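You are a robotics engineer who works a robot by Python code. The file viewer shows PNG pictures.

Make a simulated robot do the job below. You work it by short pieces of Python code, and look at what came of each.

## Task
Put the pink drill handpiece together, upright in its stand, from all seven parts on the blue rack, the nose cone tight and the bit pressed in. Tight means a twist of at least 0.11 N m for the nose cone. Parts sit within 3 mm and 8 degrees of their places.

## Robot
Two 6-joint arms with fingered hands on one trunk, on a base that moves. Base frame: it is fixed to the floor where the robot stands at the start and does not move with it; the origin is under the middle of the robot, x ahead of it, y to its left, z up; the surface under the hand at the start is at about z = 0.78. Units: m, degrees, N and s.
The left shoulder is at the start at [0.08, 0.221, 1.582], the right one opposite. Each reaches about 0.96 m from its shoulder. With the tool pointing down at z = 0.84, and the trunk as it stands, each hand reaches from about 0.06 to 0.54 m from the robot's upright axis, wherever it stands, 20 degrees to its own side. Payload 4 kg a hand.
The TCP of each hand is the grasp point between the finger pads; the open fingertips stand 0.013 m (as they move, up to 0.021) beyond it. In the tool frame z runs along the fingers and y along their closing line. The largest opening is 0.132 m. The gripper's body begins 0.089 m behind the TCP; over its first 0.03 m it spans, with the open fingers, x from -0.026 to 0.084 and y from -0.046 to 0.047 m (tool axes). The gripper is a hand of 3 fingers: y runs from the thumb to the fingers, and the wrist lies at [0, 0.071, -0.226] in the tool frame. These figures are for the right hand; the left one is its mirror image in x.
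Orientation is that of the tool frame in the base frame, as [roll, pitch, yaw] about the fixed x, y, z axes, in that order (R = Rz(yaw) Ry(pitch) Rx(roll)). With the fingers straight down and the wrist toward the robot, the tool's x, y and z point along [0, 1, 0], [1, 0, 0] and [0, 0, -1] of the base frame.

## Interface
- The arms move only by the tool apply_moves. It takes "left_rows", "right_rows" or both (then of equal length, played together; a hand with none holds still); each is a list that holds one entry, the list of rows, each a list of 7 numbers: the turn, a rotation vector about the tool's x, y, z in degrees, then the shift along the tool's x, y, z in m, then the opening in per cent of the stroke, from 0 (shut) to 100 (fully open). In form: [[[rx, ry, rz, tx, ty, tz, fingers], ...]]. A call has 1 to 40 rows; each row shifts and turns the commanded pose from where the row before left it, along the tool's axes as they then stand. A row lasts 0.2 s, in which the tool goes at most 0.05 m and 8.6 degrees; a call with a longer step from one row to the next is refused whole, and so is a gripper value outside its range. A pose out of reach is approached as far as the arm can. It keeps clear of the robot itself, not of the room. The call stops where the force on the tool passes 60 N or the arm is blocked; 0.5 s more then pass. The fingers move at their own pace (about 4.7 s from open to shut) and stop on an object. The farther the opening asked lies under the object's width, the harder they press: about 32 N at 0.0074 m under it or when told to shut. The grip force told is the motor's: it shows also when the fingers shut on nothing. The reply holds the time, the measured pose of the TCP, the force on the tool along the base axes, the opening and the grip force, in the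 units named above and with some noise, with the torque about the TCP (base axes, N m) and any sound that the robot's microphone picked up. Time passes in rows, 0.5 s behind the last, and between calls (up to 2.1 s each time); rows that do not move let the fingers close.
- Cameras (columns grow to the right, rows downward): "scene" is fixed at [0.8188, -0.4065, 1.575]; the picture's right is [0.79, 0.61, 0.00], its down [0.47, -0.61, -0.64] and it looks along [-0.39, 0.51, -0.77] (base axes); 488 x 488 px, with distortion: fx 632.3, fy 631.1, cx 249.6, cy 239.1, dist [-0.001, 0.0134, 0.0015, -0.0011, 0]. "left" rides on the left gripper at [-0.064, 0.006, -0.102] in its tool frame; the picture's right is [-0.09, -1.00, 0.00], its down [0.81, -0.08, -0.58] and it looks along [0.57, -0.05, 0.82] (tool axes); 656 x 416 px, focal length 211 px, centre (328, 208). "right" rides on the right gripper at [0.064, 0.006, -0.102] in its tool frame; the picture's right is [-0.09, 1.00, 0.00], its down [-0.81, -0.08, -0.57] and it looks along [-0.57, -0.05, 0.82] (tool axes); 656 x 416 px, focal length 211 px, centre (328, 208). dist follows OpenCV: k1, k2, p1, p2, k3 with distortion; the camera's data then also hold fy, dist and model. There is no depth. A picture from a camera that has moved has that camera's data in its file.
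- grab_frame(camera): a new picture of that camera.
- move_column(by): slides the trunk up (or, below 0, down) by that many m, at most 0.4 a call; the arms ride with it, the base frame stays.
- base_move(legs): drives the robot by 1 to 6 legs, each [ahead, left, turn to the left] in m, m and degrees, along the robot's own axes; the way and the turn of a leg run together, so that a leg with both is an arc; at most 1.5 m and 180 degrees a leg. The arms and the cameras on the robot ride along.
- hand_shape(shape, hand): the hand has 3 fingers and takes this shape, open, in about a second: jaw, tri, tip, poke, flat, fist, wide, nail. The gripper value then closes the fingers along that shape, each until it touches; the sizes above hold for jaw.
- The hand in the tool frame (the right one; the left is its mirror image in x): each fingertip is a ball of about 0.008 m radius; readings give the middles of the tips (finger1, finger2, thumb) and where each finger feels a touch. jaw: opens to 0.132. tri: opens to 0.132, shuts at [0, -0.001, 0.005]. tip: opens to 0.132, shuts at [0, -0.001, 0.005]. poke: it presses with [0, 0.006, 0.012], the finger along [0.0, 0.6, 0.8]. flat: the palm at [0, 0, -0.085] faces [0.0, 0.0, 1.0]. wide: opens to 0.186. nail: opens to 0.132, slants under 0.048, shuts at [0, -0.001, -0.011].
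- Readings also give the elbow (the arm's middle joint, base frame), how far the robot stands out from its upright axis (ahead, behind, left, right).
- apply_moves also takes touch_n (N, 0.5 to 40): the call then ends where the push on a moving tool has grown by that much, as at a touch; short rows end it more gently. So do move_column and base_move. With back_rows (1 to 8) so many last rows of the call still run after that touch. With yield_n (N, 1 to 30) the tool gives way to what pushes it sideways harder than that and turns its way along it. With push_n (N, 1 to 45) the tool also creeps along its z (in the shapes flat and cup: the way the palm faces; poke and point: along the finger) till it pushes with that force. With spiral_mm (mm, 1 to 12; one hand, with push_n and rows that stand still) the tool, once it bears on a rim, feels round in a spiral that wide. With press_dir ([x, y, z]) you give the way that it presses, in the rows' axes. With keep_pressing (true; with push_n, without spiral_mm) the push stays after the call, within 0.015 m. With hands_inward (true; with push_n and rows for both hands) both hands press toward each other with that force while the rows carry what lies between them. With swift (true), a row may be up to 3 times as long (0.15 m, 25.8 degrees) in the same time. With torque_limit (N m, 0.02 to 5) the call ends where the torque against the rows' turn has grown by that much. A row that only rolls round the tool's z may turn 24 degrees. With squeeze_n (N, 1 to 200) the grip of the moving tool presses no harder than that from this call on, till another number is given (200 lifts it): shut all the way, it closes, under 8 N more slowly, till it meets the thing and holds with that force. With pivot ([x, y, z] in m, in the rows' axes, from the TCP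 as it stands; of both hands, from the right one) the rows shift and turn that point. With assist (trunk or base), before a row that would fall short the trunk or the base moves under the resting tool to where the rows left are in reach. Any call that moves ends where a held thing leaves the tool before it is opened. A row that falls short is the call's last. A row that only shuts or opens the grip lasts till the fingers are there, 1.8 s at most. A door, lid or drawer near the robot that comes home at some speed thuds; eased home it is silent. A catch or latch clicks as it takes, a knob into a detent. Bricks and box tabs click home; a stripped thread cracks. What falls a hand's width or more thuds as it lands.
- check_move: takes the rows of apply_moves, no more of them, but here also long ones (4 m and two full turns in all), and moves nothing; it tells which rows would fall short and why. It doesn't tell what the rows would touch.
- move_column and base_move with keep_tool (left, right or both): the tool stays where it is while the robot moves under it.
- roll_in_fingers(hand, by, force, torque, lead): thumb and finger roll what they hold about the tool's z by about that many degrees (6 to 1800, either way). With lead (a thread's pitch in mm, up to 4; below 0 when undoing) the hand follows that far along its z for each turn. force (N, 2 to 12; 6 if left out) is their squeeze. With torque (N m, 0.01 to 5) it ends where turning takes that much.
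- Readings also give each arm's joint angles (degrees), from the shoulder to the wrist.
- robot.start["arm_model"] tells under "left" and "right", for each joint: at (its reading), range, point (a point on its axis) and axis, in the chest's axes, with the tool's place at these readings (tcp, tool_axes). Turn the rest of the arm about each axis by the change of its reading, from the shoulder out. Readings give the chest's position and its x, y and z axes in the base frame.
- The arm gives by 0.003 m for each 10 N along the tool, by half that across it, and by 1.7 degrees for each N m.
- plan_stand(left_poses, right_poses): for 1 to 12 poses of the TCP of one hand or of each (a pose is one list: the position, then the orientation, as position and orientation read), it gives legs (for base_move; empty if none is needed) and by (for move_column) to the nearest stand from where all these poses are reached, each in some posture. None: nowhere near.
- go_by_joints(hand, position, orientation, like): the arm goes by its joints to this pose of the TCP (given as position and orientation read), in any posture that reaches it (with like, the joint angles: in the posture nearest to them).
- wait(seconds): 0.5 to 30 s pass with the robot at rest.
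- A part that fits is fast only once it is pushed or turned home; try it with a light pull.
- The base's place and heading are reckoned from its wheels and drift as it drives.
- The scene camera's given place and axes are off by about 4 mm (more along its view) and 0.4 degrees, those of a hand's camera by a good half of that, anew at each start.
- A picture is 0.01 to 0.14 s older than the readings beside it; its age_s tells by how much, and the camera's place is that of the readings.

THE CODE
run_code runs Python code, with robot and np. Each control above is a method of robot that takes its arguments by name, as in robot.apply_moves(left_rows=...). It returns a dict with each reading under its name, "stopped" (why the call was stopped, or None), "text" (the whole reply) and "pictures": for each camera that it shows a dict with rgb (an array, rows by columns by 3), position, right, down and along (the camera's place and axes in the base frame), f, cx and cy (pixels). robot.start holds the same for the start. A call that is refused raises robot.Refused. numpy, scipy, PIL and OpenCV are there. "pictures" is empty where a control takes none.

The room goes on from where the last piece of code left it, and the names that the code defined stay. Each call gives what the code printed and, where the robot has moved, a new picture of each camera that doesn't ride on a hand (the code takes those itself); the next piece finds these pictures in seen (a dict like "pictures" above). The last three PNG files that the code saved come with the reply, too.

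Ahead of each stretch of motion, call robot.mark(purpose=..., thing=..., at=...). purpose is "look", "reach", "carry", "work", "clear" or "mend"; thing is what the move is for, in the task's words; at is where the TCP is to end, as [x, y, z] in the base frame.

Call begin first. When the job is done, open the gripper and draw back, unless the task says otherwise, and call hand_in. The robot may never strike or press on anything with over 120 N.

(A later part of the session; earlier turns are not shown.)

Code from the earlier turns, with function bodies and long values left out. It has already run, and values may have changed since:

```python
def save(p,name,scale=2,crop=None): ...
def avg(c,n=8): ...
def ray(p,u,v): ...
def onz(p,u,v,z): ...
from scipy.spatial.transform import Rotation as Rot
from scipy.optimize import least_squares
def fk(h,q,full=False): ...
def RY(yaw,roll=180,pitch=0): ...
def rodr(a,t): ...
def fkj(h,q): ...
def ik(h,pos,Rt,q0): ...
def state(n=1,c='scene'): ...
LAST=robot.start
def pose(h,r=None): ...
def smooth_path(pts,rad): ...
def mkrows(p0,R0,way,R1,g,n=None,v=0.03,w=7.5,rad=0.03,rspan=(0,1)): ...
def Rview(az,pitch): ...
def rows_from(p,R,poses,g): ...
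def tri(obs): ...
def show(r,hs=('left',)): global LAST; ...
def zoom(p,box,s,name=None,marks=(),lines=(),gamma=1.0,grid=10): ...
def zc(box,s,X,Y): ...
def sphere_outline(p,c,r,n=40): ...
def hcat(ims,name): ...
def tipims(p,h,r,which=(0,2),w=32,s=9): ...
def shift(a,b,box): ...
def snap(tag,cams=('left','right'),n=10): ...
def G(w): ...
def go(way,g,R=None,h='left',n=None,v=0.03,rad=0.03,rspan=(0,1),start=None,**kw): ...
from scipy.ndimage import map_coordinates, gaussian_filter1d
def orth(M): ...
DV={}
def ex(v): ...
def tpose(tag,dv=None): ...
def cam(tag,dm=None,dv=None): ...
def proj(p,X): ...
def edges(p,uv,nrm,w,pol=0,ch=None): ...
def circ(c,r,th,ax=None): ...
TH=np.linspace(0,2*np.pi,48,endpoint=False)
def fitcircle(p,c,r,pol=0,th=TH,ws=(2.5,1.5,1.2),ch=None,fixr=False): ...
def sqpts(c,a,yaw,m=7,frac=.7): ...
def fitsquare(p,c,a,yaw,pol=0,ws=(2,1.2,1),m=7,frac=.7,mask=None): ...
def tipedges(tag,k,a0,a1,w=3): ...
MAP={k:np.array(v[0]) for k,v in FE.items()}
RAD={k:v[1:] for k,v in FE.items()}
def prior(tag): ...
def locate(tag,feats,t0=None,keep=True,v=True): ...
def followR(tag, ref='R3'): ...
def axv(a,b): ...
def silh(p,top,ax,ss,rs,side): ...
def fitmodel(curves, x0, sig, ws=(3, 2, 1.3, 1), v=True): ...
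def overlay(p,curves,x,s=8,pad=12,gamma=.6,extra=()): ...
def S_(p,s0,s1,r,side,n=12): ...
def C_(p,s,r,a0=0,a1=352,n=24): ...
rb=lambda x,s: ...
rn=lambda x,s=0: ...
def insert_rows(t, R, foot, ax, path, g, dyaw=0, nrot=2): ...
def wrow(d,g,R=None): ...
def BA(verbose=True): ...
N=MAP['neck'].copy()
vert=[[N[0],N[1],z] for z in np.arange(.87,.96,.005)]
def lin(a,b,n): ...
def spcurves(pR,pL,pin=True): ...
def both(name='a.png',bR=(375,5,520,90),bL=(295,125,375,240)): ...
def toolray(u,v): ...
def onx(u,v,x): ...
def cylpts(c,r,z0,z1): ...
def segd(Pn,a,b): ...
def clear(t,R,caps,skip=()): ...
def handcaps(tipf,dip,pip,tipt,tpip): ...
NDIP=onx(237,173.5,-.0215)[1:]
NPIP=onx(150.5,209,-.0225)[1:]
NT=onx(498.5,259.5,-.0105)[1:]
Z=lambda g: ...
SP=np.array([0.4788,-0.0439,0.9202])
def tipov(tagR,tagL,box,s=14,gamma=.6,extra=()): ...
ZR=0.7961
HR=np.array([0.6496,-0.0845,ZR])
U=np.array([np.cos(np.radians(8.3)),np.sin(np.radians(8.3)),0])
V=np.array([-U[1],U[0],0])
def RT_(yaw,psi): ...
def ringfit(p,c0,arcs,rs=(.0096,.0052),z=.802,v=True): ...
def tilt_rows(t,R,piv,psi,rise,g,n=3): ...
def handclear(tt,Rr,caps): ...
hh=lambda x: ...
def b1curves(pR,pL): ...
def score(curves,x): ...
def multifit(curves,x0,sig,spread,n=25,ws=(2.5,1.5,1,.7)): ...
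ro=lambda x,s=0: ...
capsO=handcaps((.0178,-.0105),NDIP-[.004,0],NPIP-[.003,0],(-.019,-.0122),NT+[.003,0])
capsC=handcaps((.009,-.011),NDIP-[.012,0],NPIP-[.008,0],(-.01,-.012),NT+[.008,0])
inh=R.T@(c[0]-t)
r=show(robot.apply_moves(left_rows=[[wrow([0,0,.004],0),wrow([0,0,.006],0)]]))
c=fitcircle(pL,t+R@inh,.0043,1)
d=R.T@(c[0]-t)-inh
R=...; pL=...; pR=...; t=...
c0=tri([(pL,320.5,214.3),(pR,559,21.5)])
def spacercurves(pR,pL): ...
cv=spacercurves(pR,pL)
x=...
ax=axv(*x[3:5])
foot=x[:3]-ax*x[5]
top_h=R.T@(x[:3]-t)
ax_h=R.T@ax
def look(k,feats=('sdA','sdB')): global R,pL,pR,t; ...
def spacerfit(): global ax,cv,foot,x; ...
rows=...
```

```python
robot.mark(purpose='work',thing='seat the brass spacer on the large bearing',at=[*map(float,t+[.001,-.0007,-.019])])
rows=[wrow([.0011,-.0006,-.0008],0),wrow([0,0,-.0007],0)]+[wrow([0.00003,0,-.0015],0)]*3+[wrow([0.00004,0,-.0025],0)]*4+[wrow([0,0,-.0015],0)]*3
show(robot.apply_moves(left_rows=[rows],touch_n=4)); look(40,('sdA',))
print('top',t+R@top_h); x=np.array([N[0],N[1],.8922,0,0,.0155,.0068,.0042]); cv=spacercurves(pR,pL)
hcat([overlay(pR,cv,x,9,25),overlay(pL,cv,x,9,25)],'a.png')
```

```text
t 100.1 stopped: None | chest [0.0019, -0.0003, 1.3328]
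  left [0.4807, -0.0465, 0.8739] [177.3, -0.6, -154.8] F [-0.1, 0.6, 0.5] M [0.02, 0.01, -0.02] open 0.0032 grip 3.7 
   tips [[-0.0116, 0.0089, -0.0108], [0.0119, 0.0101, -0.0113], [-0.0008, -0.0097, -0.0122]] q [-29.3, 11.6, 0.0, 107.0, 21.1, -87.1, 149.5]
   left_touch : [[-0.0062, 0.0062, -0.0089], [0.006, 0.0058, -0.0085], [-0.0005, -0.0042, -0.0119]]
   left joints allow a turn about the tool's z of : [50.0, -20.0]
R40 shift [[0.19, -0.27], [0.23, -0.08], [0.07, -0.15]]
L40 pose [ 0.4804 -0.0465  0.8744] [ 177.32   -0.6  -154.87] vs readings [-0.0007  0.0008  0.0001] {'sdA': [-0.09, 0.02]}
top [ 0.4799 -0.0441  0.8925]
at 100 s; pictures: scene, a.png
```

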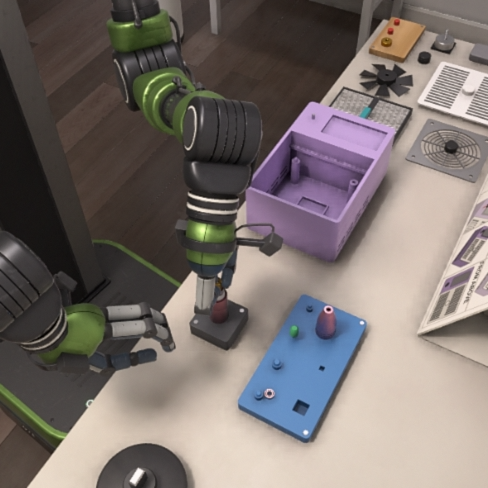

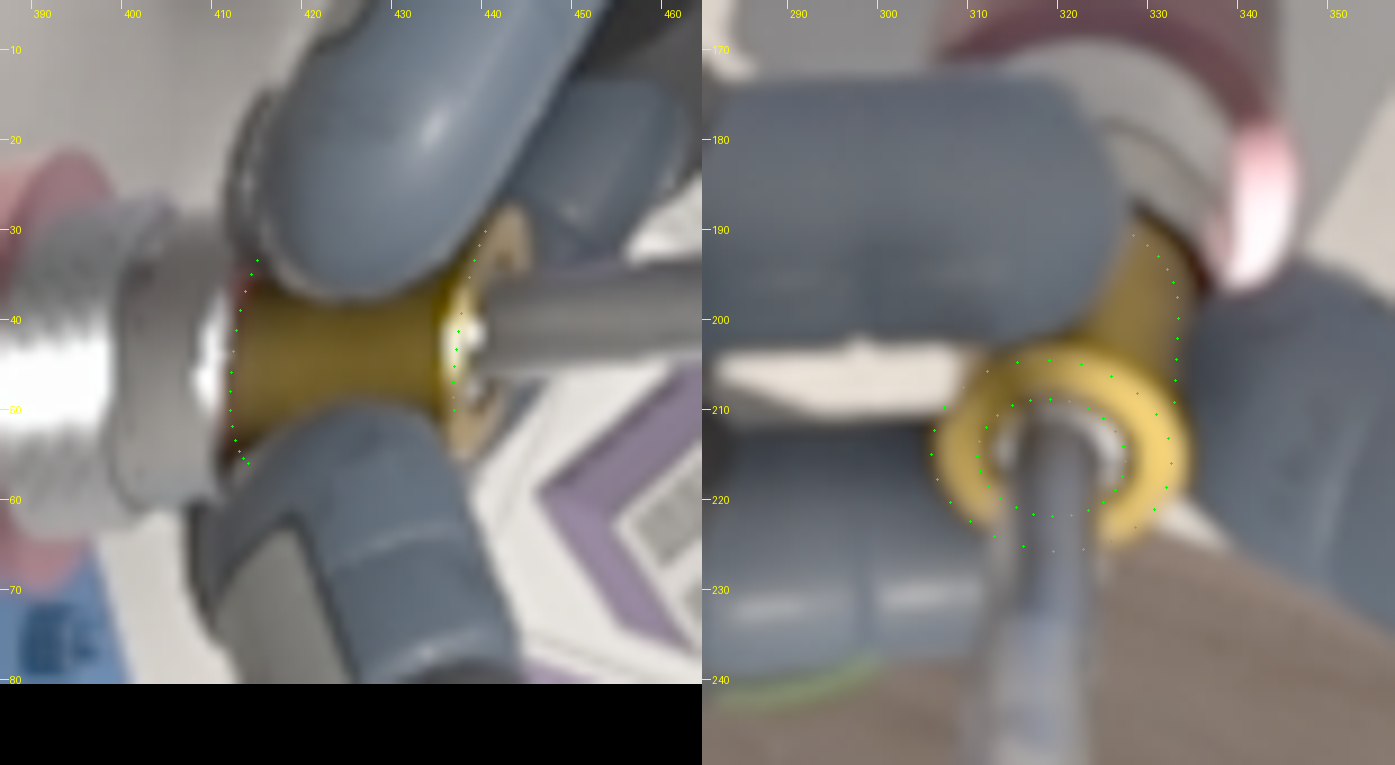

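```python
show(robot.apply_moves(left_rows=[[wrow([-.0004,0.0001,0],0)]*2+[Z(0)]*2],push_n=8))
t,R=pose('left'); tu=np.array([0.4795,-0.0462,t[2]-.0022])
robot.mark(purpose='clear',thing='brass spacer on the spindle',at=[0.4795,-0.0462,0.935])
R2b=RY(195); tg=MAP['b2']-R2b@[.005,-.0005,0]; tg[2]=0.806
print(clear(np.array([*tg[:2],.7945]),R2b,capsO+capsC,('b2','collet','p3')))
rows=[wrow([0,0,.002],G(.017)),Z(G(.017))]+mkrows(tu+[0,0,.002],R,[[tu[0],tu[1],.932]],R,G(.017),n=4)
show(robot.apply_moves(left_rows=[rows]))
robot.mark(purpose='reach',thing='small bearing',at=[*map(float,tg[:2]),0.794])
t,R=pose('left')
go([[0.53,-.06,.932],[tg[0],tg[1],.86],tg],G(.017),R=R2b,start=(t,R),n=13,rspan=(.1,.8))
look(41,('dotB','b2')); print('in hand',R.T@(MAP['b2']-t))
hcat([zoom(pR,(375,5,520,90),6,gamma=.7,lines=[proj(pR,vert)]),zoom(pL,(280,150,390,245),7,gamma=.7)],'a.png')
```

```text
t 101.0 stopped: None | chest [0.0026, -0.0011, 1.3331]
  left [0.4804, -0.0462, 0.8715] [177.5, -0.6, -154.9] F [0.8, -1.2, 5.8] M [-0.01, 0.01, -0.04] open 0.0035 grip 4.2 
   tips [[-0.0116, 0.0089, -0.0108], [0.0119, 0.0101, -0.0113], [-0.0004, -0.0094, -0.0126]] q [-29.3, 11.4, 0.0, 107.0, 21.0, -86.9, 149.4]
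   left_mean force : [1.14, -0.75, 5.89]
   left_touch : [[-0.0058, 0.0054, -0.0082], [0.0058, 0.0046, -0.0075], [-0.0001, -0.0042, -0.0118]]
   right_mean force : [-0.04, 0.05, 0.09]
   left joints allow a turn about the tool's z of : [60.0, -20.0]
{'cone': np.float64(48.0), 'bit': np.float64(31.8), 'p1': np.float64(-0.2), 'p2': np.float64(4.6)}
t 102.8 stopped: None | chest [0.003, -0.0011, 1.333]
  left [0.4788, -0.0464, 0.932] [177.4, -0.7, -154.9] F [0.7, 0.1, 0.2] M [-0.01, -0.01, 0.0] open 0.0168 grip 0.1 
   tips [[-0.012, 0.0166, -0.011], [0.0117, 0.0166, -0.0113], [0.0007, -0.018, -0.0124]] q [-29.3, 15.3, 0.0, 112.6, 21.1, -95.9, 152.9]
   left joints allow a turn about the tool's z of : [40.0, -20.0]
t 105.7 stopped: None | chest [0.003, -0.0001, 1.3329]
  left [0.6121, -0.0944, 0.8085] [-179.9, 0.4, -164.8] F [0.4, -0.2, 0.0] M [0.0, -0.01, 0.03] open 0.0168 grip 0.0 
   tips [[-0.012, 0.0166, -0.011], [0.0117, 0.0166, -0.0113], [0.0007, -0.018, -0.0124]] q [-25.8, 30.4, 0.0, 66.9, 30.6, -70.9, 127.6]
   left joints allow a turn about the tool's z of : [70.0, -30.0]
R41 shift [[0.3, -0.23], [-0.28, -0.33], [0.07, -0.04]]
L41 pose [ 0.6122 -0.0947  0.8085] [-179.93    0.37 -164.78] vs readings [0.     0.0007 0.0001] {'dotB': [-0.04, -0.05], 'b2': [0.01, 0.06]}
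in hand [0.0061 0.0009 0.0074]
at 106 s; pictures: scene, a.png
```

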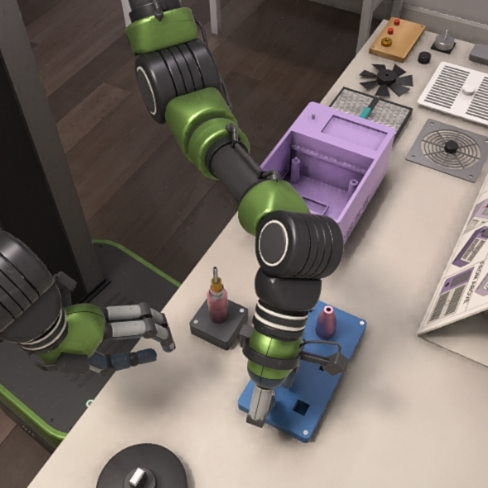

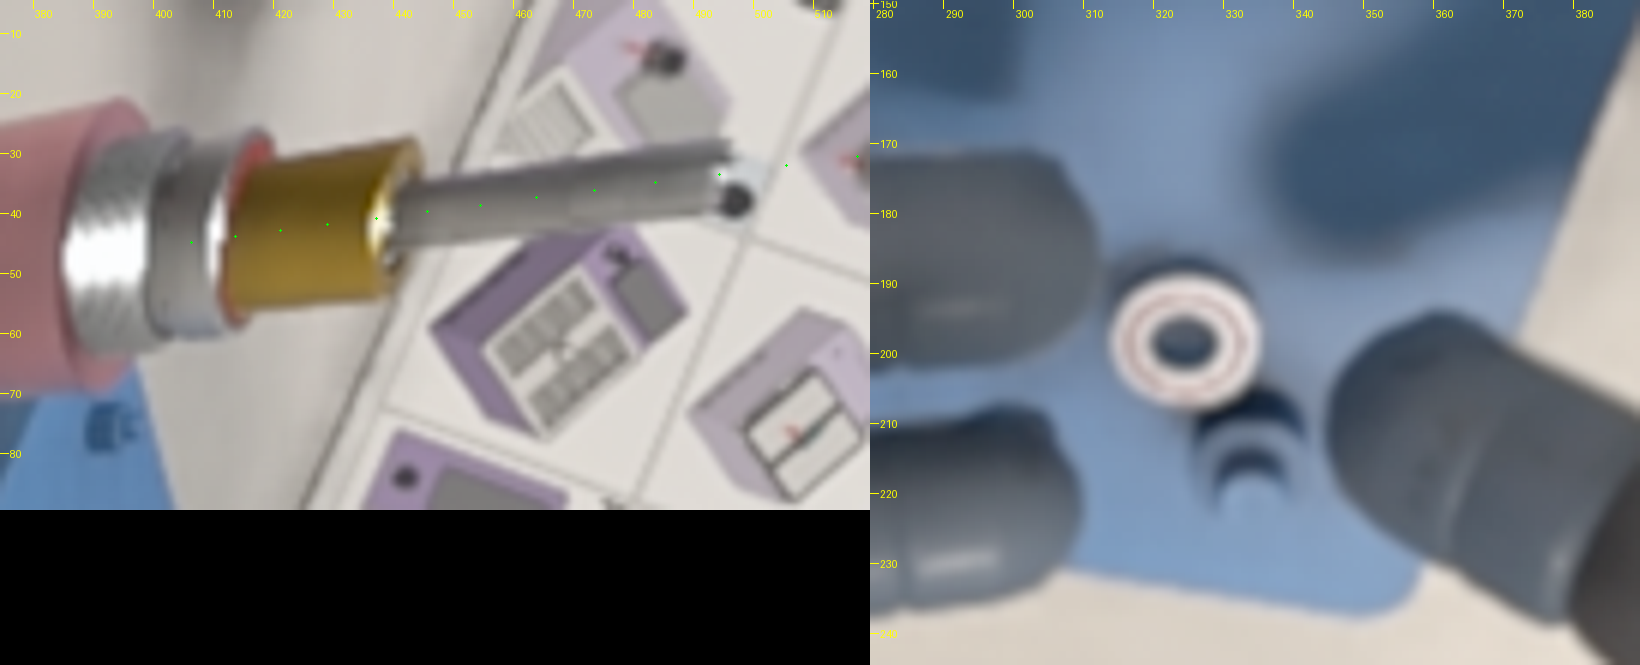

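```python
capsO2=handcaps((.0166,-.011),NDIP-[.005,0],NPIP-[.0035,0],(-.018,-.0124),NT+[.0035,0]); capsC2=handcaps((.0104,-.011),NDIP-[.011,0],NPIP-[.007,0],(-.011,-.012),NT+[.007,0])
for yaw in (183,195,203,209,214):
    Rr=RY(yaw); tt=MAP['b2']-Rr@[.005,-.0005,0]; tt[2]=.794; print(yaw,clear(tt,Rr,capsO2+capsC2,('b2','collet','p3','cone','bit')))
print(fitcircle(pL,MAP['b2'],.0065,-1,th=np.radians(np.linspace(100,290,20))),fitcircle(pL,MAP['b2'],.003,1))
for uv in [(386,152),(378,175),(371.5,194),(358.7,229)]:
    e,ok,st=edges(pL,np.array([uv],float),np.array([[.94,.33]]),3); X=onz(pL,*e[0],ZR); print(e,'u,v',(X-HR)@U,(X-HR)@V)
uv0=np.array([(MAP['b2']-HR)@U,(MAP['b2']-HR)@V]); print(uv0)
def slide_poses(start_uv,inh,z,n=10,y0=209,y1=192,end=(-.0215,-.0275)):
    path=smooth_path([[*start_uv,0],[start_uv[0]+.019,start_uv[1]-.013,0],[*end,0]],.01); s=np.r_[0,np.cumsum(np.linalg.norm(np.diff(path,axis=0),axis=1))]; out=[]
    for i in range(1,n+1):
        u=(i/n)**2*(3-2*i/n); q=[np.interp(u*s[-1],s,path[:,k]) for k in range(2)]; Rr=RY(y0+(y1-y0)*np.clip((u-.4)/.6,0,1))
        tt=HR+q[0]*U+q[1]*V-Rr@[inh[0],inh[1],0]; tt[2]=z; out.append((tt,Rr))
    return out
for tt,Rr in slide_poses(uv0,[.0048,-.001],.794): print(tt,clear(tt,Rr,capsC2,('b2','collet','p3','cone','bit')))
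print(ik('left',tt-[.0065,-.001,1.33],RT_(192,18),LAST['left_joint angles']))
```

```text
183 {'p1': np.float64(0.8), 'p2': np.float64(2.8)}
195 {'p1': np.float64(-0.2), 'p2': np.float64(4.7)}
203 {'p1': np.float64(1.4), 'p2': np.float64(4.3)}
209 {'p1': np.float64(3.6), 'p2': np.float64(3.3)}
214 {'p1': np.float64(1.7), 'p2': np.float64(2.4)}
(array([ 0.606 , -0.0955,  0.8011]), np.float64(0.006596981066555612), np.float64(0.10142953437126623), np.float64(1.0)) (array([ 0.6062, -0.0953,  0.8011]), np.float64(0.0029731021567464253), np.float64(0.07629199640575554), np.float64(1.0))
[[388.82 152.99]] u,v -0.00996947287092144 -0.03448471125638708
[[380.4675 175.8663]] u,v -0.0245271271108556 -0.03489112055116316
[[373.38 194.66]] u,v -0.03809421015398625 -0.035127439025781734
[[355.88 228.01]] u,v -0.06735774862516894 -0.03216995598786999
[-0.0446 -0.0046]
[ 0.6107 -0.0926  0.794 ] {'p1': np.float64(7.2), 'p2': np.float64(3.2)}
[ 0.613  -0.0938  0.794 ] {'p1': np.float64(8.0), 'p2': np.float64(2.2)}
[ 0.6163 -0.0954  0.794 ] {'p1': np.float64(9.5), 'p2': np.float64(1.3)}
[ 0.6204 -0.0974  0.794 ] {'p1': np.float64(11.9), 'p2': np.float64(1.5)}
[ 0.625  -0.0999  0.794 ] {'p1': np.float64(14.6), 'p2': np.float64(3.5)}
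[ 0.6293 -0.1029  0.794 ] {'p1': np.float64(18.2), 'p2': np.float64(6.5)}
[ 0.6328 -0.1062  0.794 ] {'p1': np.float64(22.4), 'p2': np.float64(9.3)}
[ 0.6349 -0.1096  0.794 ] {'p1': np.float64(26.1), 'p2': np.float64(11.2)}
[ 0.6363 -0.112   0.794 ] {'p1': np.float64(28.6), 'p2': np.float64(12.6)}
[ 0.6368 -0.1128  0.794 ] {'p1': np.float64(29.6), 'p2': np.float64(13.2)}
(array([-31.0998,  52.7324,   0.    ,  25.7671,  17.7737, -64.3726, 127.3927]), np.float64(1.4426483973022712e-05), np.float64(0.02714893280453023))
at 106 s; pictures: none, as the robot has not moved
```

```python
R2b=RY(208); tg=MAP['b2']-R2b@[.005,-.0005,0]; tg[2]=.7965
go([tg],G(.017),R=R2b,start=(t,R),n=4,rspan=(0,.8))
RAD['b2']=(.0066,-1)
snap(42,('left',)); t,R=locate('L42',['dotB','b2']); pL=cam('L42'); print('in hand',R.T@(MAP['b2']-t))
zoom(pL,(280,165,380,250),10,'a.png',gamma=.7)
```

```text
t 107.0 stopped: None | chest [0.0027, -0.0001, 1.3329]
  left [0.6115, -0.0912, 0.795] [-180.0, 0.3, -152.0] F [-0.4, -0.7, 0.3] M [0.0, 0.03, 0.0] open 0.0168 grip 0.1 
   tips [[-0.012, 0.0166, -0.011], [0.0117, 0.0166, -0.0113], [0.0007, -0.018, -0.0124]] q [-26.8, 28.0, 0.0, 68.6, 24.2, -64.3, 140.3]
   left_touch : [None, None, [0.0016, -0.0161, -0.001]]
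   left joints allow a turn about the tool's z of : [80.0, -20.0]
L42 pose [ 0.6098 -0.0915  0.7952] [ 179.99    0.19 -152.13] vs readings [-0.0006  0.0006 -0.0001] {'dotB': [0.01, 0.03], 'b2': [-0.06, -0.03]}
in hand [ 0.0051 -0.0018 -0.006 ]
at 107 s; pictures: scene, a.png
```

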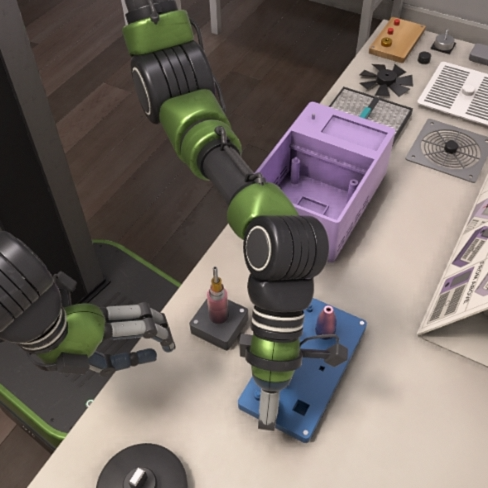

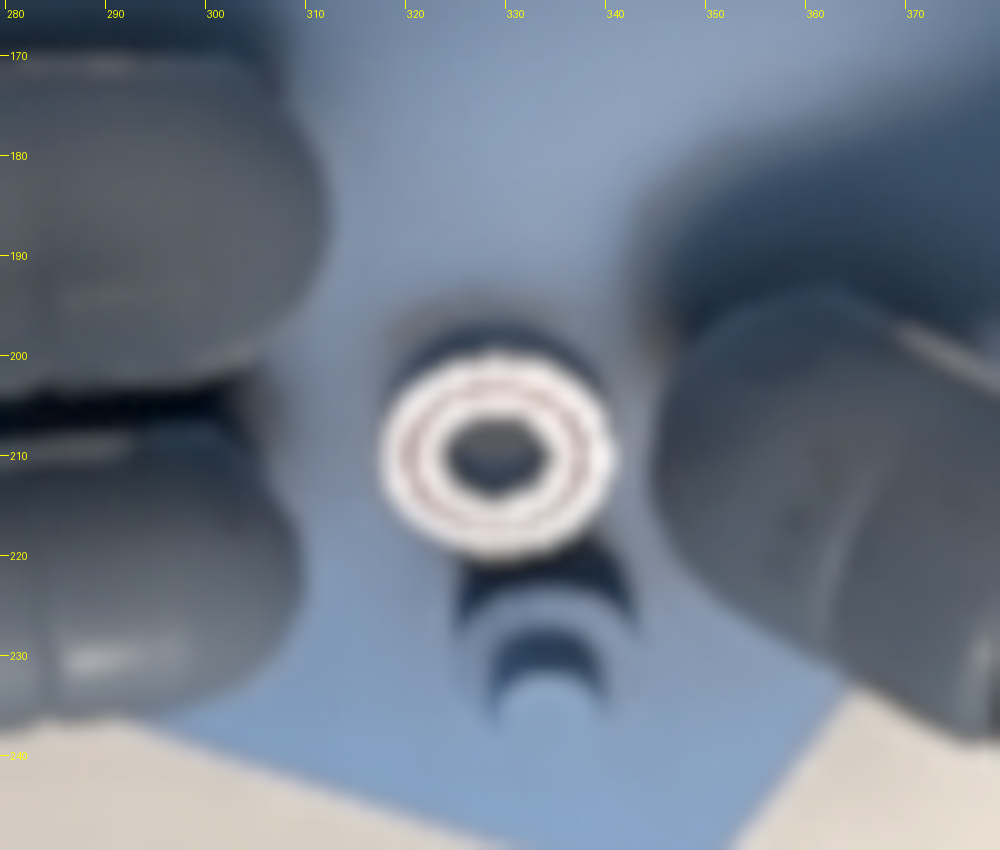

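```python
r=show(robot.apply_moves(left_rows=[[Z(G(.017))]+[Z(0)]*2],push_n=2.5,squeeze_n=2.5))
snap(43,('left',)); t,R=locate('L43',['dotB'],keep=False); pL=cam('L43')
def heights(r): print('touch heights',[None if k is None else round(float((t+R@k)[2]-ZR),4) for k in r.get('left_touch',[])],'tip heights',[round(float((t+R@k)[2]-ZR),4) for k in r['left_fingertips']])
heights(r)
c=fitcircle(pL,MAP['b2'],.003,1); print(c,'in hand',R.T@(c[0]-t))
zoom(pL,(280,165,380,250),10,'a.png',gamma=.7,lines=[proj(pL,circ(c[0],.0064,TH))])
```

```text
t 108.6 stopped: None | chest [0.0026, -0.0002, 1.3329]
  left [0.6107, -0.0903, 0.7952] [179.9, 0.2, -152.2] F [1.0, 0.1, 2.1] M [-0.03, 0.0, 0.03] open 0.0024 grip 2.5 
   tips [[-0.0109, 0.0075, -0.0107], [0.0117, 0.0107, -0.0091], [0.0001, -0.0098, -0.0113]] q [-26.7, 28.1, 0.0, 68.5, 24.3, -64.3, 140.1]
   left_mean force : [0.29, -0.38, 1.84]
   left_touch : [None, [0.007, 0.0053, -0.0039], [0.0018, -0.0047, -0.0056]]
   right_mean force : [0.08, 0.13, -0.19]
   left joints allow a turn about the tool's z of : [80.0, -20.0]
L43 pose [ 0.6105 -0.0912  0.7952] [ 179.94    0.15 -152.24] vs readings [ 0.0002  0.0002 -0.0001] {'dotB': [-0.0, -0.01]}
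touch heights [None, 0.003, 0.0047] tip heights [0.0099, 0.0082, 0.0104]
(array([ 0.6057, -0.0945,  0.8011]), np.float64(0.002910608092124262), np.float64(0.06517787950590354), np.float64(0.8958333333333334)) in hand [ 0.0058 -0.0007 -0.0059]
at 109 s; pictures: scene, a.png
```

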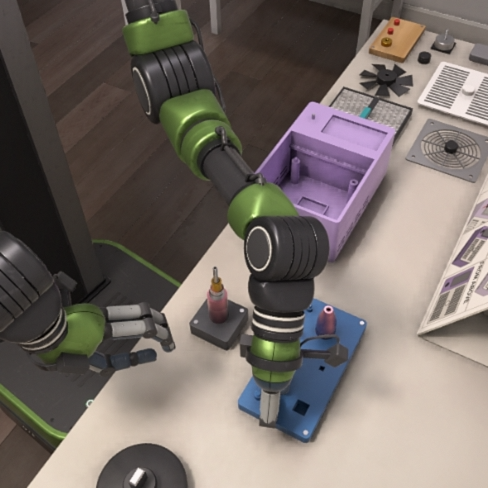

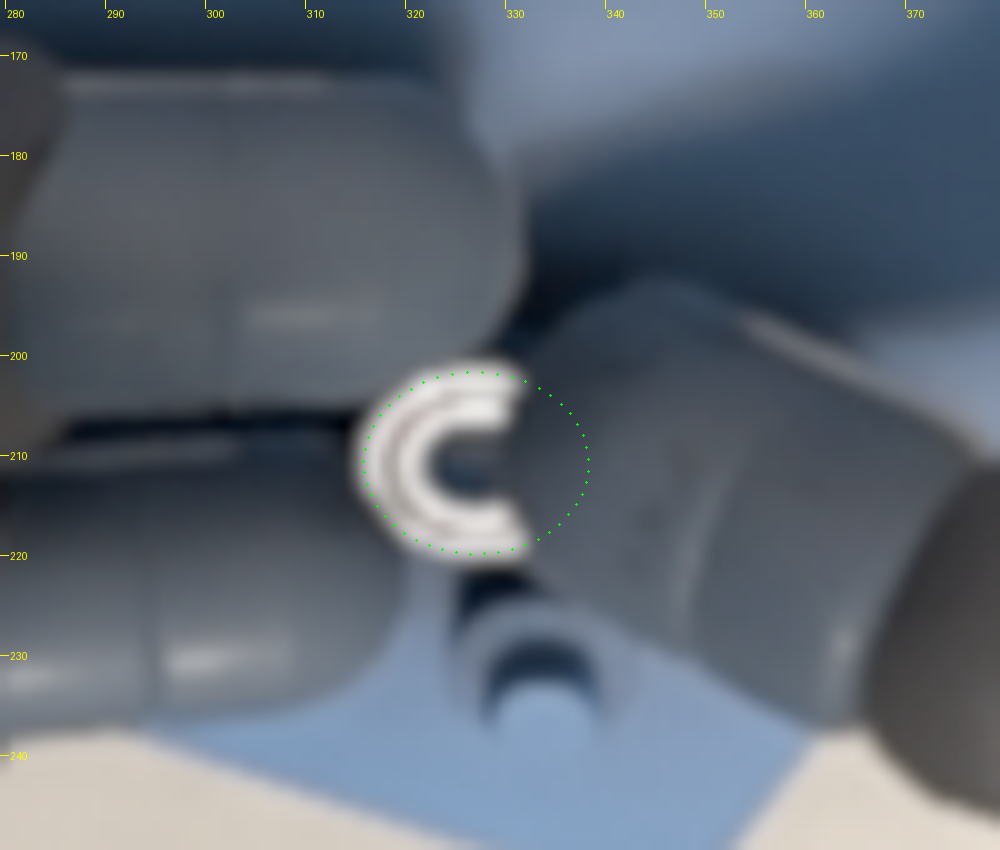

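```python
inh=R.T@(c[0]-t); uv0=np.array([(c[0]-HR)@U,(c[0]-HR)@V])
poses=slide_poses(uv0,inh,t[2],n=11,y0=207.8,y1=190,end=(-.022,-.0275))
print([min(clear(tt,Rr,capsC2,('b2','collet','p3','cone','bit')).values()) for tt,Rr in poses])
robot.mark(purpose='carry',thing='slide the small bearing to the edge of the rack',at=[*map(float,poses[-1][0])])
r=show(robot.apply_moves(left_rows=[rows_from(t,R,poses,0)],push_n=2))
snap(44,('left',)); t,R=locate('L44',['dotB'],keep=False); pL=cam('L44'); heights(r)
g_=t+R@inh; g_[2]=.8011
c=fitcircle(pL,g_,.003,1); print(c,'in hand',R.T@(c[0]-t),'u,v',(c[0]-HR)@U,(c[0]-HR)@V)
edge=[HR+u*U-.0348*V for u in np.arange(-.05,.005,.003)]
zoom(pL,(280,165,380,250),10,'a.png',gamma=.7,lines=[proj(pL,circ(c[0],.0064,TH)),proj(pL,edge)])
```

```text
[np.float64(4.9), np.float64(4.1), np.float64(3.3), np.float64(3.1), np.float64(4.2), np.float64(6.6), np.float64(9.1), np.float64(11.2), np.float64(12.7), np.float64(13.9), np.float64(14.3)]
t 111.3 stopped: None | chest [0.0027, -0.0001, 1.3329]
  left [0.6368, -0.1128, 0.7944] [-180.0, -0.2, -169.8] F [-0.3, 0.2, 1.5] M [-0.04, 0.0, 0.0] open 0.0017 grip 2.5 
   tips [[-0.0109, 0.0075, -0.0107], [0.0117, 0.0107, -0.0091], [0.0001, -0.0098, -0.0113]] q [-25.9, 38.3, 0.0, 51.4, 34.3, -67.5, 118.8]
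   left_touch : [None, [0.0071, 0.0062, -0.0025], [0.0016, -0.0041, -0.0061]]
   left joints allow a turn about the tool's z of : [40.0, -40.0]
L44 pose [ 0.6368 -0.1131  0.7945] [ 179.99   -0.13 -169.86] vs readings [0. 0. 0.] {}
touch heights [None, 0.001, 0.0045] tip heights [0.0091, 0.0076, 0.0097]
(array([ 0.632 , -0.1147,  0.8011]), np.float64(0.002949881069232402), np.float64(0.07008802989877091), np.float64(0.8541666666666666)) in hand [ 0.0051 -0.0008 -0.0066] u,v -0.021793642196973988 -0.02736098989910424
at 111 s; pictures: scene, a.png
```

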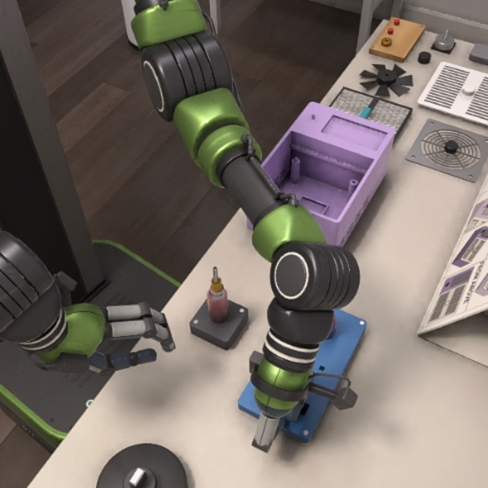

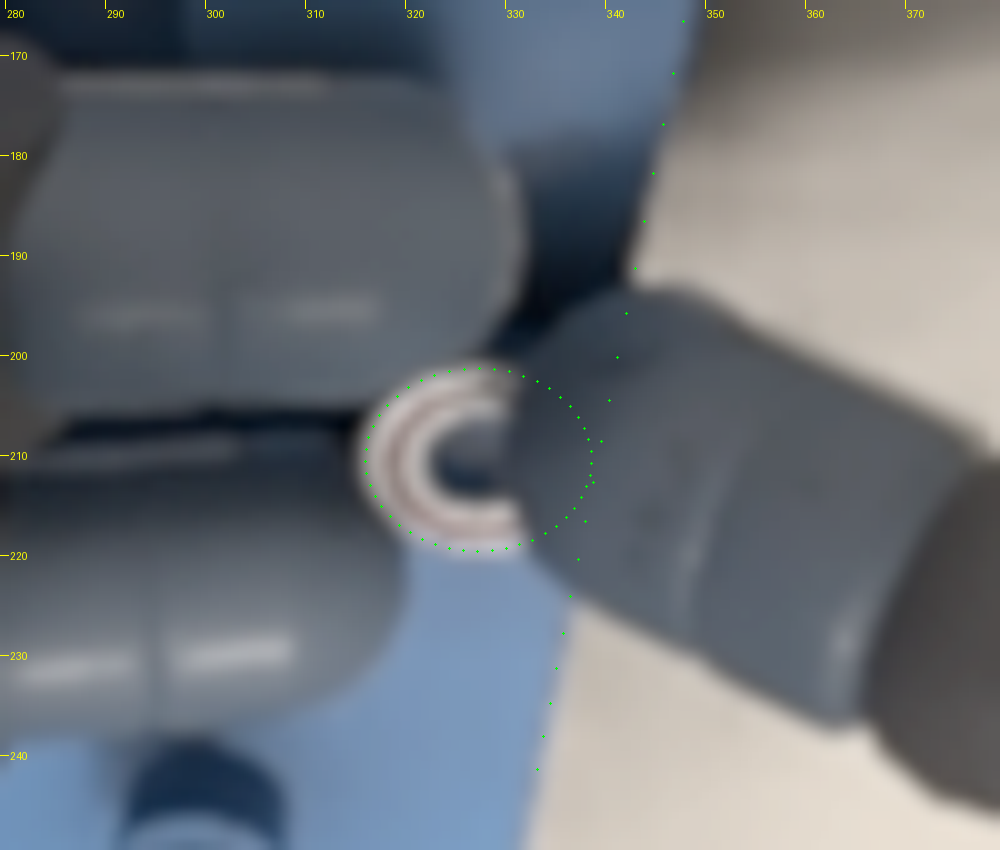

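```python
r=show(robot.apply_moves(left_rows=[[wrow(-.001*V,0)]*2],push_n=2))
def edgefix(tag):
    # pose from the readings, then shifted so that the rack's side edge fits
    locate(tag,['dotB'],keep=False)
    for it in range(2):
        p=cam(tag); E=np.array([HR+u*U-.0348*V for u in list(np.arange(-.062,-.04,.003))+list(np.arange(-.002,.018,.003))]); uv=proj(p,E); n=proj(p,E-1e-4*V)-uv; n/=np.linalg.norm(n,axis=1)[:,None]
        e,ok,st=edges(p,uv,n,3); d=np.median([(onz(p,*q,ZR)-HR)@V+.0348 for q in e[ok]]); DV[tag][:3]-=d*V
        if it==0: print('edge off',round(d,4))
    return tpose(tag)
snap(45,('left',)); t,R=edgefix('L45'); pL=cam('L45'); g_=t+R@inh; g_[2]=.8011
c=fitcircle(pL,g_,.003,1); B2=c[0]; print('in hand',R.T@(B2-t),'v',(B2-HR)@V)
assert -.031<(B2-HR)@V<-.0278
Rt=RT_(190,22); mid=B2-[0,0,.0025]; h0=R.T@(mid-t); h1=np.array([.0053,.0002,-.0068]); poses=[]
for i in range(1,5):
    Rn=R@ex(Rot.from_matrix(R.T@Rt).as_rotvec()*i/4); poses.append((mid-Rn@(h0+(h1-h0)*i/4)+[0,0,.002],Rn))
rows=[Z(G(.013))]+rows_from(t,R,poses,G(.013))
chk=robot.check_move(left_rows=[rows])['text']; print(chk)
if chk.startswith('every'):
    robot.mark(purpose='reach',thing='small bearing',at=[*map(float,poses[-1][0])])
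    r=show(robot.apply_moves(left_rows=[rows])); print(poses[-1][0])
    snap(46,('left',)); t,R=edgefix('L46'); pL=cam('L46'); heights(r)
    c=fitcircle(pL,B2,.003,1); print('mid in hand',R.T@(c[0]-[0,0,.0025]-t),'v',(c[0]-HR)@V, c[0]-B2)
    zoom(pL,(280,165,380,250),10,'a.png',gamma=.7,lines=[proj(pL,circ(c[0],.0064,TH)),proj(pL,edge)])
```

```text
t 112.1 stopped: None | chest [0.0027, -0.0001, 1.3329]
  left [0.6385, -0.1146, 0.7954] [-180.0, -0.2, -169.8] F [0.2, 0.2, 2.9] M [-0.02, -0.01, 0.02] open 0.0017 grip 2.3 
   tips [[-0.0109, 0.0075, -0.0107], [0.0117, 0.0107, -0.0091], [0.0001, -0.0098, -0.0113]] q [-26.0, 38.6, 0.0, 50.9, 34.3, -67.3, 118.8]
   left_touch : [None, [0.0067, 0.0057, -0.0028], [0.0023, -0.0055, -0.0058]]
   left joints allow a turn about the tool's z of : [30.0, -40.0]
L45 pose [ 0.6384 -0.1149  0.7959] [ 179.99   -0.18 -169.91] vs readings [0. 0. 0.] {}
edge off -0.0012
in hand [ 0.006  -0.001  -0.0052] v -0.028571727241163924
every row is in reach
left fingertips at the last pose, as now bent (base frame): [[0.649, -0.109, 0.805], [0.624, -0.109, 0.806], [0.64, -0.127, 0.8]]
t 114.6 stopped: None | chest [0.0033, -0.0004, 1.3329]
  left [0.637, -0.1157, 0.7904] [160.5, 0.1, -169.8] F [-0.3, 0.4, 0.1] M [0.01, 0.0, -0.02] open 0.0133 grip 0.1 
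   tips [[-0.0111, 0.0143, -0.0115], [0.0122, 0.0148, -0.0108], [-0.0001, -0.0157, -0.0125]] q [-31.7, 58.0, 0.0, 15.1, 17.5, -60.1, 124.9]
   left joints allow a turn about the tool's z of : [0.0, -30.0]
[ 0.6374 -0.1126  0.7942]
L46 pose [ 0.6364 -0.1152  0.7911] [ 160.5     0.03 -169.82] vs readings [-0.0006  0.001   0.0004] {'dotB': [-0.06, 0.02]}
edge off -0.0001
touch heights [] tip heights [0.0107, 0.0102, 0.0016]
mid in hand [ 0.0032  0.0007 -0.0077] v -0.030335743143258345 [ 0.001  -0.0016  0.    ]
at 115 s; pictures: scene, a.png
```

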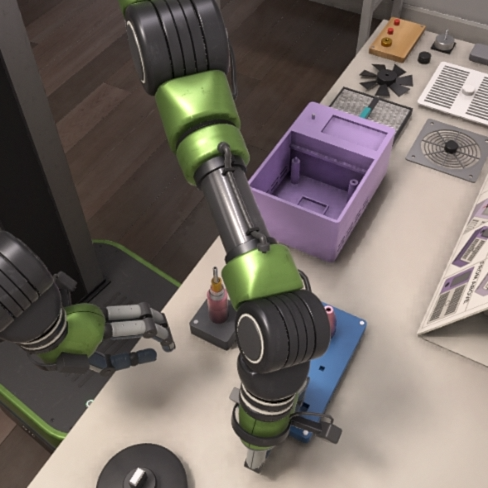

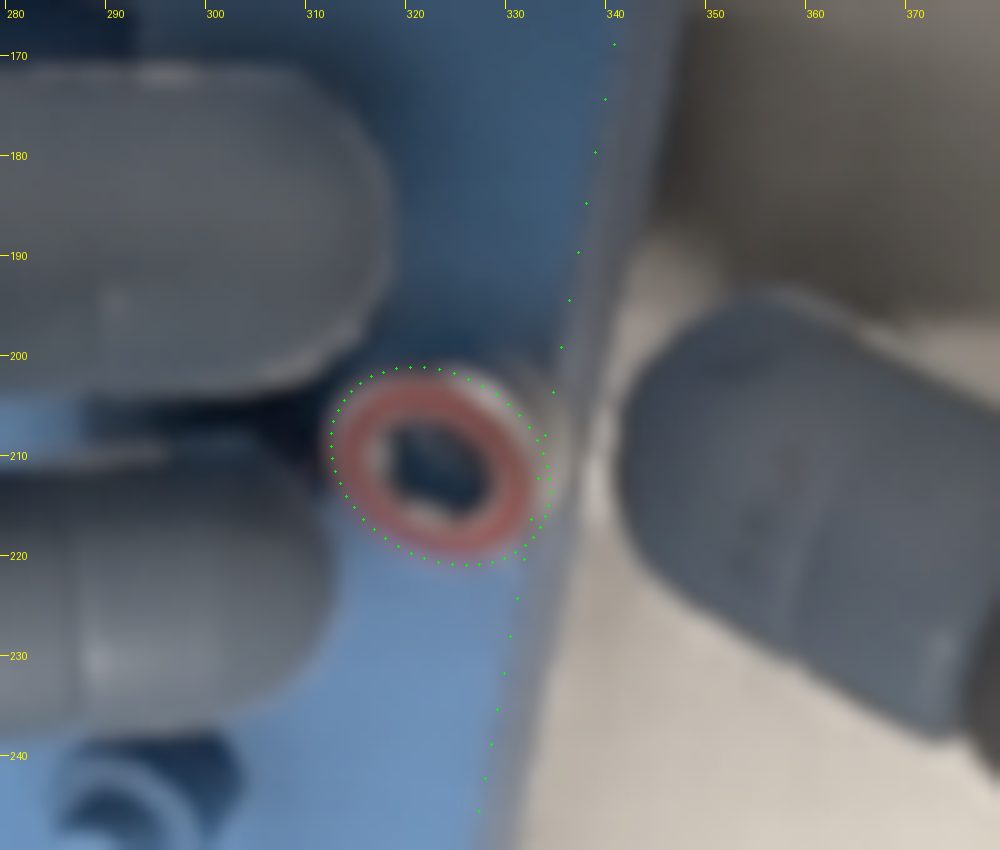

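```python
def refine(tag,curves,ws=(3,2,1.2,.8)):
    # tool pose from fixed curves of the room plus the readings
    pr=prior(tag); xv=DV.get(tag,pr).copy()
    for w in ws:
        p=cam(tag,None,xv); E=[]
        for X in curves:
            uv=proj(p,X); tg_=np.gradient(uv,axis=0); n=np.c_[tg_[:,1],-tg_[:,0]]; n/=np.linalg.norm(n,axis=1)[:,None]; e,ok,st=edges(p,uv,n,w); E.append((e,n,ok))
        def res(xx): q=cam(tag,None,xx); return [np.sum((proj(q,X)-e)*n,1)[ok] for X,(e,n,ok) in zip(curves,E)]
        s=least_squares(lambda xx:np.concatenate([r_/.7 for r_ in res(xx)]+[(xx-pr)/np.array([.0007]*3+[.0013]*3)]),xv,loss='soft_l1',f_scale=1,x_scale=1e-3); xv=s.x
    DV[tag]=xv; print(tag,tpose(tag)[0],'sd',np.sqrt(np.diag(np.linalg.inv(s.jac.T@s.jac)))[:3],[(len(r_),round(float(r_.mean()),2) if len(r_) else None) for r_ in res(xv)]); return tpose(tag)
RACK=[np.array([HR+u*U-.0348*V for u in np.arange(-.062,-.04,.003)]),np.array([HR+u*U-.0348*V for u in np.arange(-.002,.018,.003)]),circ(MAP['dotB'],.0031,TH[::3]),circ(MAP['p2'],.0028,TH[::3])]
t,R=refine('L46',RACK); pL=cam('L46'); heights(LAST)
def redcentre(p,c0,r=.0047):
    a=p['rgb'].astype(float); red=a[...,0]-a[...,1]
    f=lambda x:-map_coordinates(red,proj(p,circ([x[0],x[1],c0[2]],x[2],TH))[:,::-1].T,order=1).mean()
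    from scipy.optimize import minimize
    s=minimize(lambda y:f(y/1000),np.array([c0[0],c0[1],r])*1000,method='Nelder-Mead',options=dict(initial_simplex=np.array([c0[0],c0[1],r])*1000+np.vstack([np.zeros(3),np.eye(3)*.4]))); y=s.x/1000; return np.array([y[0],y[1],c0[2]]),y[2]
cc,rr_=redcentre(pL,onz(pL,323,211,.8011)); print(cc,rr_,'mid in hand',R.T@(cc-[0,0,.0025]-t),'v',(cc-HR)@V)
zoom(pL,(230,60,440,300),5,'a.png',gamma=.7,lines=[proj(pL,X) for X in RACK]+[proj(pL,circ(cc,rr_,TH))])
print(LAST['text'][-600:])
```

```text
L46 [ 0.6364 -0.1152  0.7914] sd [0.0002 0.0001 0.0003] [(7, 0.08), (7, 0.27), (16, 0.09), (10, 0.13)]
touch heights [] tip heights [0.0109, 0.0104, 0.0018]
[ 0.6331 -0.1174  0.8011] 0.004733916958596149 mid in hand [ 0.0037  0.001  -0.0073] v -0.03016997656386079
ght_moment: [0.0, -0.02, 0.0]
right_opening: 0.0193
right_grip_force: 0.1
right_shape: jaw
right_fingertips: [[0.0112, 0.018, 0.0043], [-0.0116, 0.0179, 0.0057], [0.0001, -0.0183, 0.0043]]
right_joint angles: [8.2, -4.7, 0.0, 122.3, 9.9, -112.9, -61.1]
right_elbow: [0.0881, -0.222, 0.9552]
left joints allow a turn about the tool's z of: [0.0, -30.0]
trunk travel left (down, up): [-0.585, 0.255]
robot x, y, heading: [0.0029, -0.0016, -0.1]
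stands out: [0.733, 0.29, 0.318, 0.316]
chest position: [0.0033, -0.0004, 1.3329]
chest axes: [[1.0, 0.0, -0.0026], [0.0, 1.0, 0.001], [0.0026, -0.001, 1.0]]
at 115 s; pictures: a.png
```

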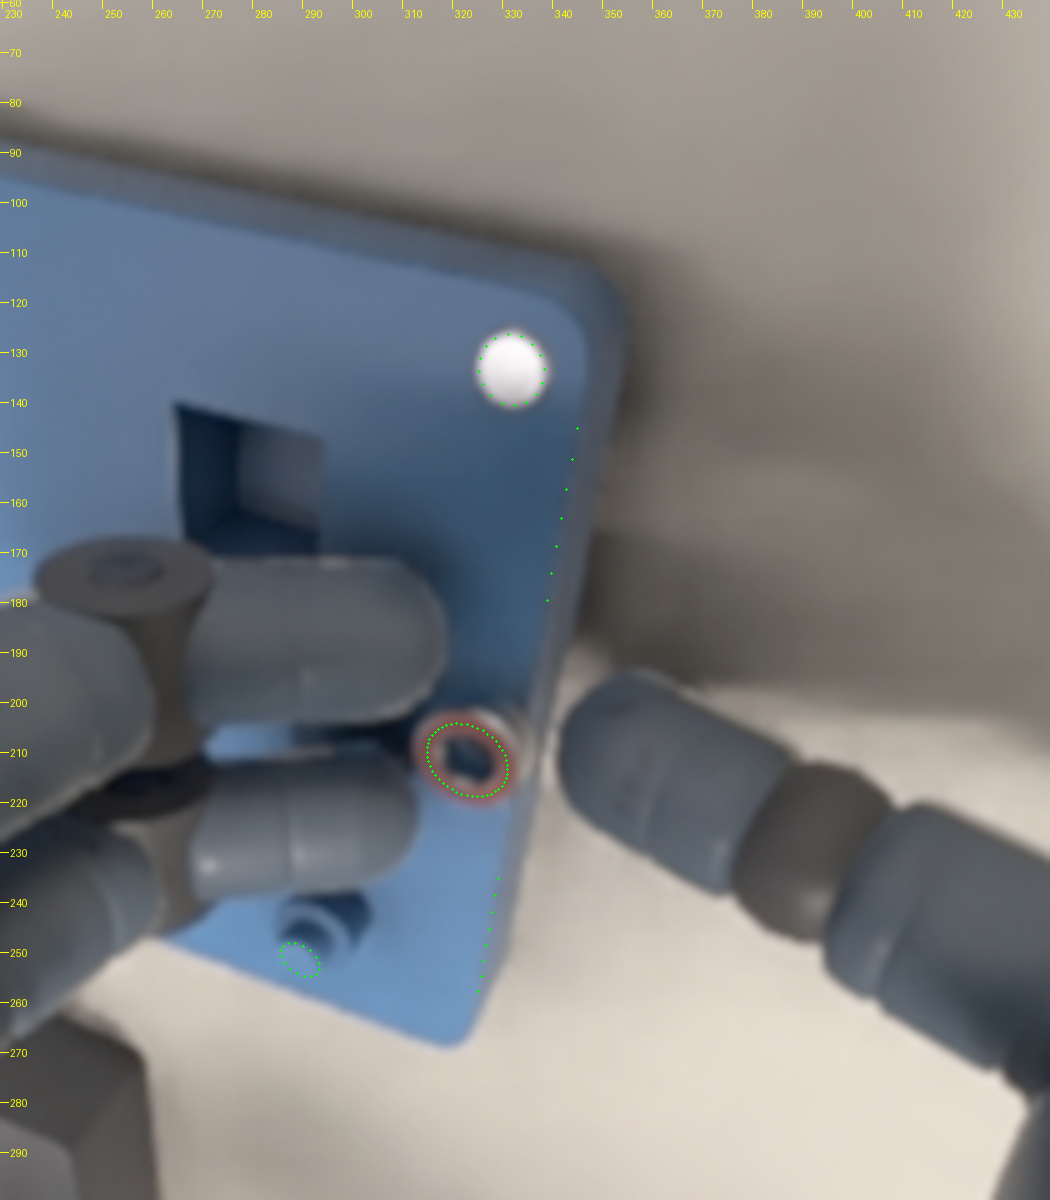

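```python
mid=cc-[0,0,.0025]; Rn=R@ex([0,np.radians(-1.5),0]); h1=np.array([.0048,.0004,-.0072])
r=show(robot.apply_moves(left_rows=[rows_from(t,R,[(mid-Rn@h1,Rn)],G(.013))]))
snap(47,('left',)); t,R=refine('L47',RACK); pL=cam('L47'); heights(r)
cc,rr_=redcentre(pL,cc); mh=R.T@(cc-[0,0,.0025]-t); print(cc,'mid in hand',mh)
if abs(mh[0]-.0048)<.001 and abs(mh[1]-.0003)<.0015 and abs(mh[2]+.0072)<.0011:
    r=show(robot.apply_moves(left_rows=[[Z(0)]*3],squeeze_n=3.5))
    snap(48,('left',)); t,R=refine('L48',RACK); pL=cam('L48'); heights(r)
    cc,rr_=redcentre(pL,cc); print(cc,'mid in hand',R.T@(cc-[0,0,.0025]-t))
zoom(pL,(280,165,380,250),10,'a.png',gamma=.7,lines=[proj(pL,circ(cc,rr_,TH[::2])),proj(pL,edge)])
```

```text
t 115.3 stopped: None | chest [0.0031, -0.0004, 1.3329]
  left [0.6388, -0.1149, 0.7926] [160.2, 1.5, -170.3] F [-0.5, -0.2, 0.9] M [-0.01, -0.03, 0.02] open 0.0133 grip 0.1 
   tips [[-0.0111, 0.0143, -0.0115], [0.0122, 0.0148, -0.0108], [-0.0001, -0.0157, -0.0125]] q [-32.0, 53.3, 0.0, 24.8, 15.6, -63.9, 126.3]
   left joints allow a turn about the tool's z of : [0.0, -30.0]
L47 [ 0.6376 -0.114   0.7933] sd [0.0002 0.0001 0.0003] [(7, 0.09), (7, 0.21), (16, 0.09), (10, -0.23)]
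touch heights [] tip heights [0.0131, 0.012, 0.0036]
[ 0.633  -0.1175  0.8011] mid in hand [ 0.005  -0.0007 -0.006 ]
at 115 s; pictures: scene, a.png
```

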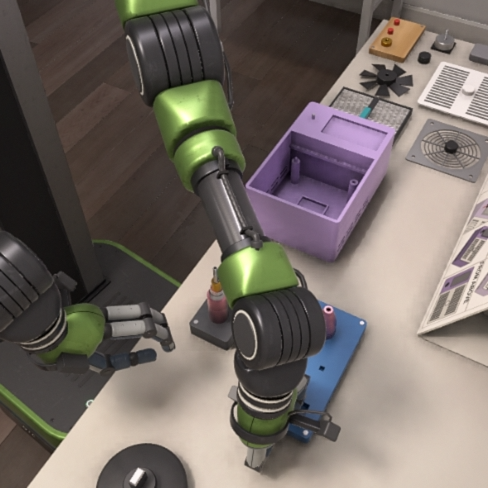

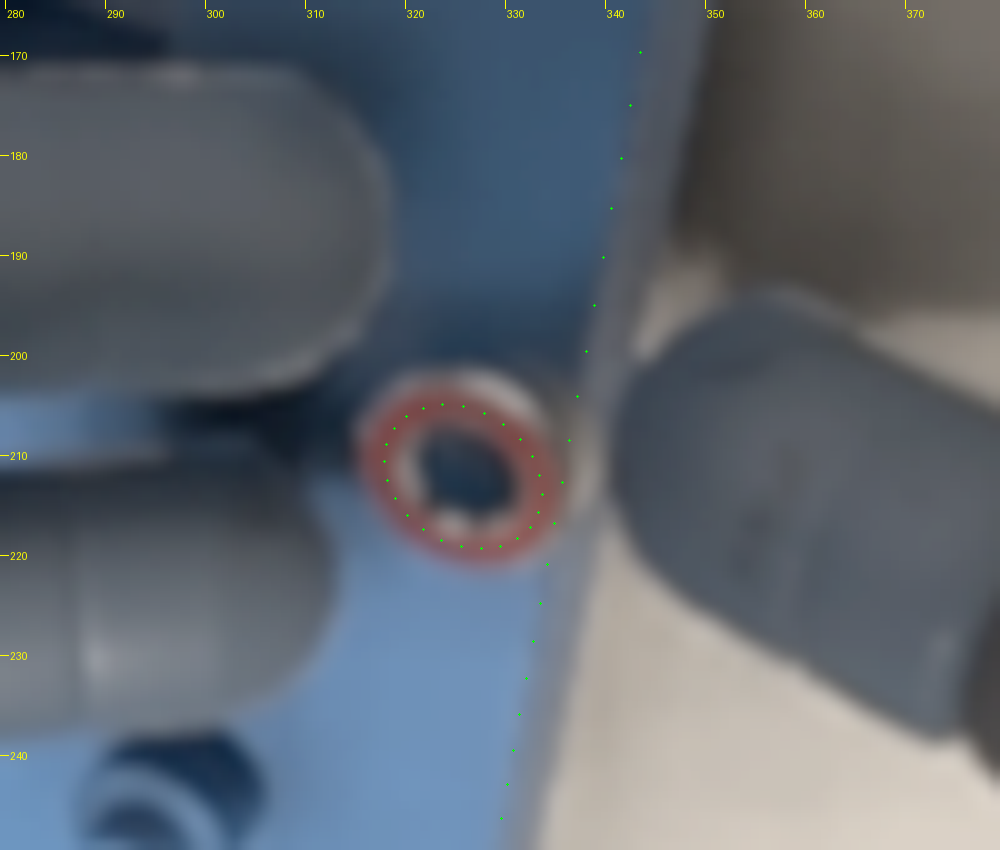

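```python
r=show(robot.apply_moves(left_rows=[[wrow([0,-.0004,-.0013],G(.013),R)]]))
snap(48,('left',)); t,R=refine('L48',RACK); pL=cam('L48'); heights(r)
cc,rr_=redcentre(pL,cc); mh=R.T@(cc-[0,0,.0025]-t); print(cc,'mid in hand',mh)
if abs(mh[0]-.0048)<.001 and abs(mh[1]-.0003)<.0015 and abs(mh[2]+.0073)<.0008:
    r=show(robot.apply_moves(left_rows=[[Z(0)]*3],squeeze_n=3.5))
    snap(49,('left',)); t,R=refine('L49',RACK); pL=cam('L49'); heights(r)
    cc,rr_=redcentre(pL,cc); print(cc,'mid in hand',R.T@(cc-[0,0,.0025]-t))
zoom(pL,(280,165,380,250),10,'a.png',gamma=.7,lines=[proj(pL,circ(cc,rr_,TH[::2])),proj(pL,edge)])
```

```text
t 116.7 stopped: None | chest [0.0032, -0.0005, 1.3329]
  left [0.6389, -0.1135, 0.7939] [160.2, 1.5, -170.3] F [-0.5, 0.6, 0.6] M [0.04, -0.01, 0.0] open 0.0133 grip 0.0 
   tips [[-0.0111, 0.0143, -0.0115], [0.0122, 0.0148, -0.0108], [-0.0001, -0.0157, -0.0125]] q [-32.0, 53.2, 0.0, 24.8, 15.6, -63.9, 126.3]
   left joints allow a turn about the tool's z of : [0.0, -30.0]
L48 [ 0.6374 -0.1133  0.7918] sd [0.0002 0.0001 0.0004] [(7, -0.01), (7, 0.33), (16, 0.11), (9, -0.07)]
touch heights [] tip heights [0.0117, 0.0106, 0.0022]
[ 0.6329 -0.1174  0.8011] mid in hand [ 0.0049 -0.0007 -0.0076]
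t 118.1 stopped: None | chest [0.0043, -0.0019, 1.333]
  left [0.6374, -0.1134, 0.7933] [160.2, 1.5, -170.4] F [1.1, -2.6, 2.0] M [0.01, 0.03, 0.01] open 0.0026 grip 3.2 
   tips [[-0.0117, 0.0077, -0.012], [0.0115, 0.012, -0.011], [-0.0001, -0.0089, -0.0119]] q [-32.0, 53.2, 0.0, 24.8, 15.6, -64.0, 126.3]
   left_mean force : [0.08, -0.83, 0.91]
   left_touch : [None, [0.0072, 0.006, -0.0062], [0.0011, -0.0047, -0.0057]]
   right_mean force : [0.17, 0.05, 0.22]
   left joints allow a turn about the tool's z of : [0.0, -30.0]
L49 [ 0.6374 -0.114   0.793 ] sd [0.0002 0.0001 0.0004] [(7, 0.19), (6, 0.19), (16, 0.12), (9, 0.04)]
touch heights [None, 0.0045, 0.0006] tip heights [0.0111, 0.011, 0.005]
[ 0.6319 -0.1161  0.8011] mid in hand [ 0.0056  0.0009 -0.0058]
at 118 s; pictures: scene, a.png
```

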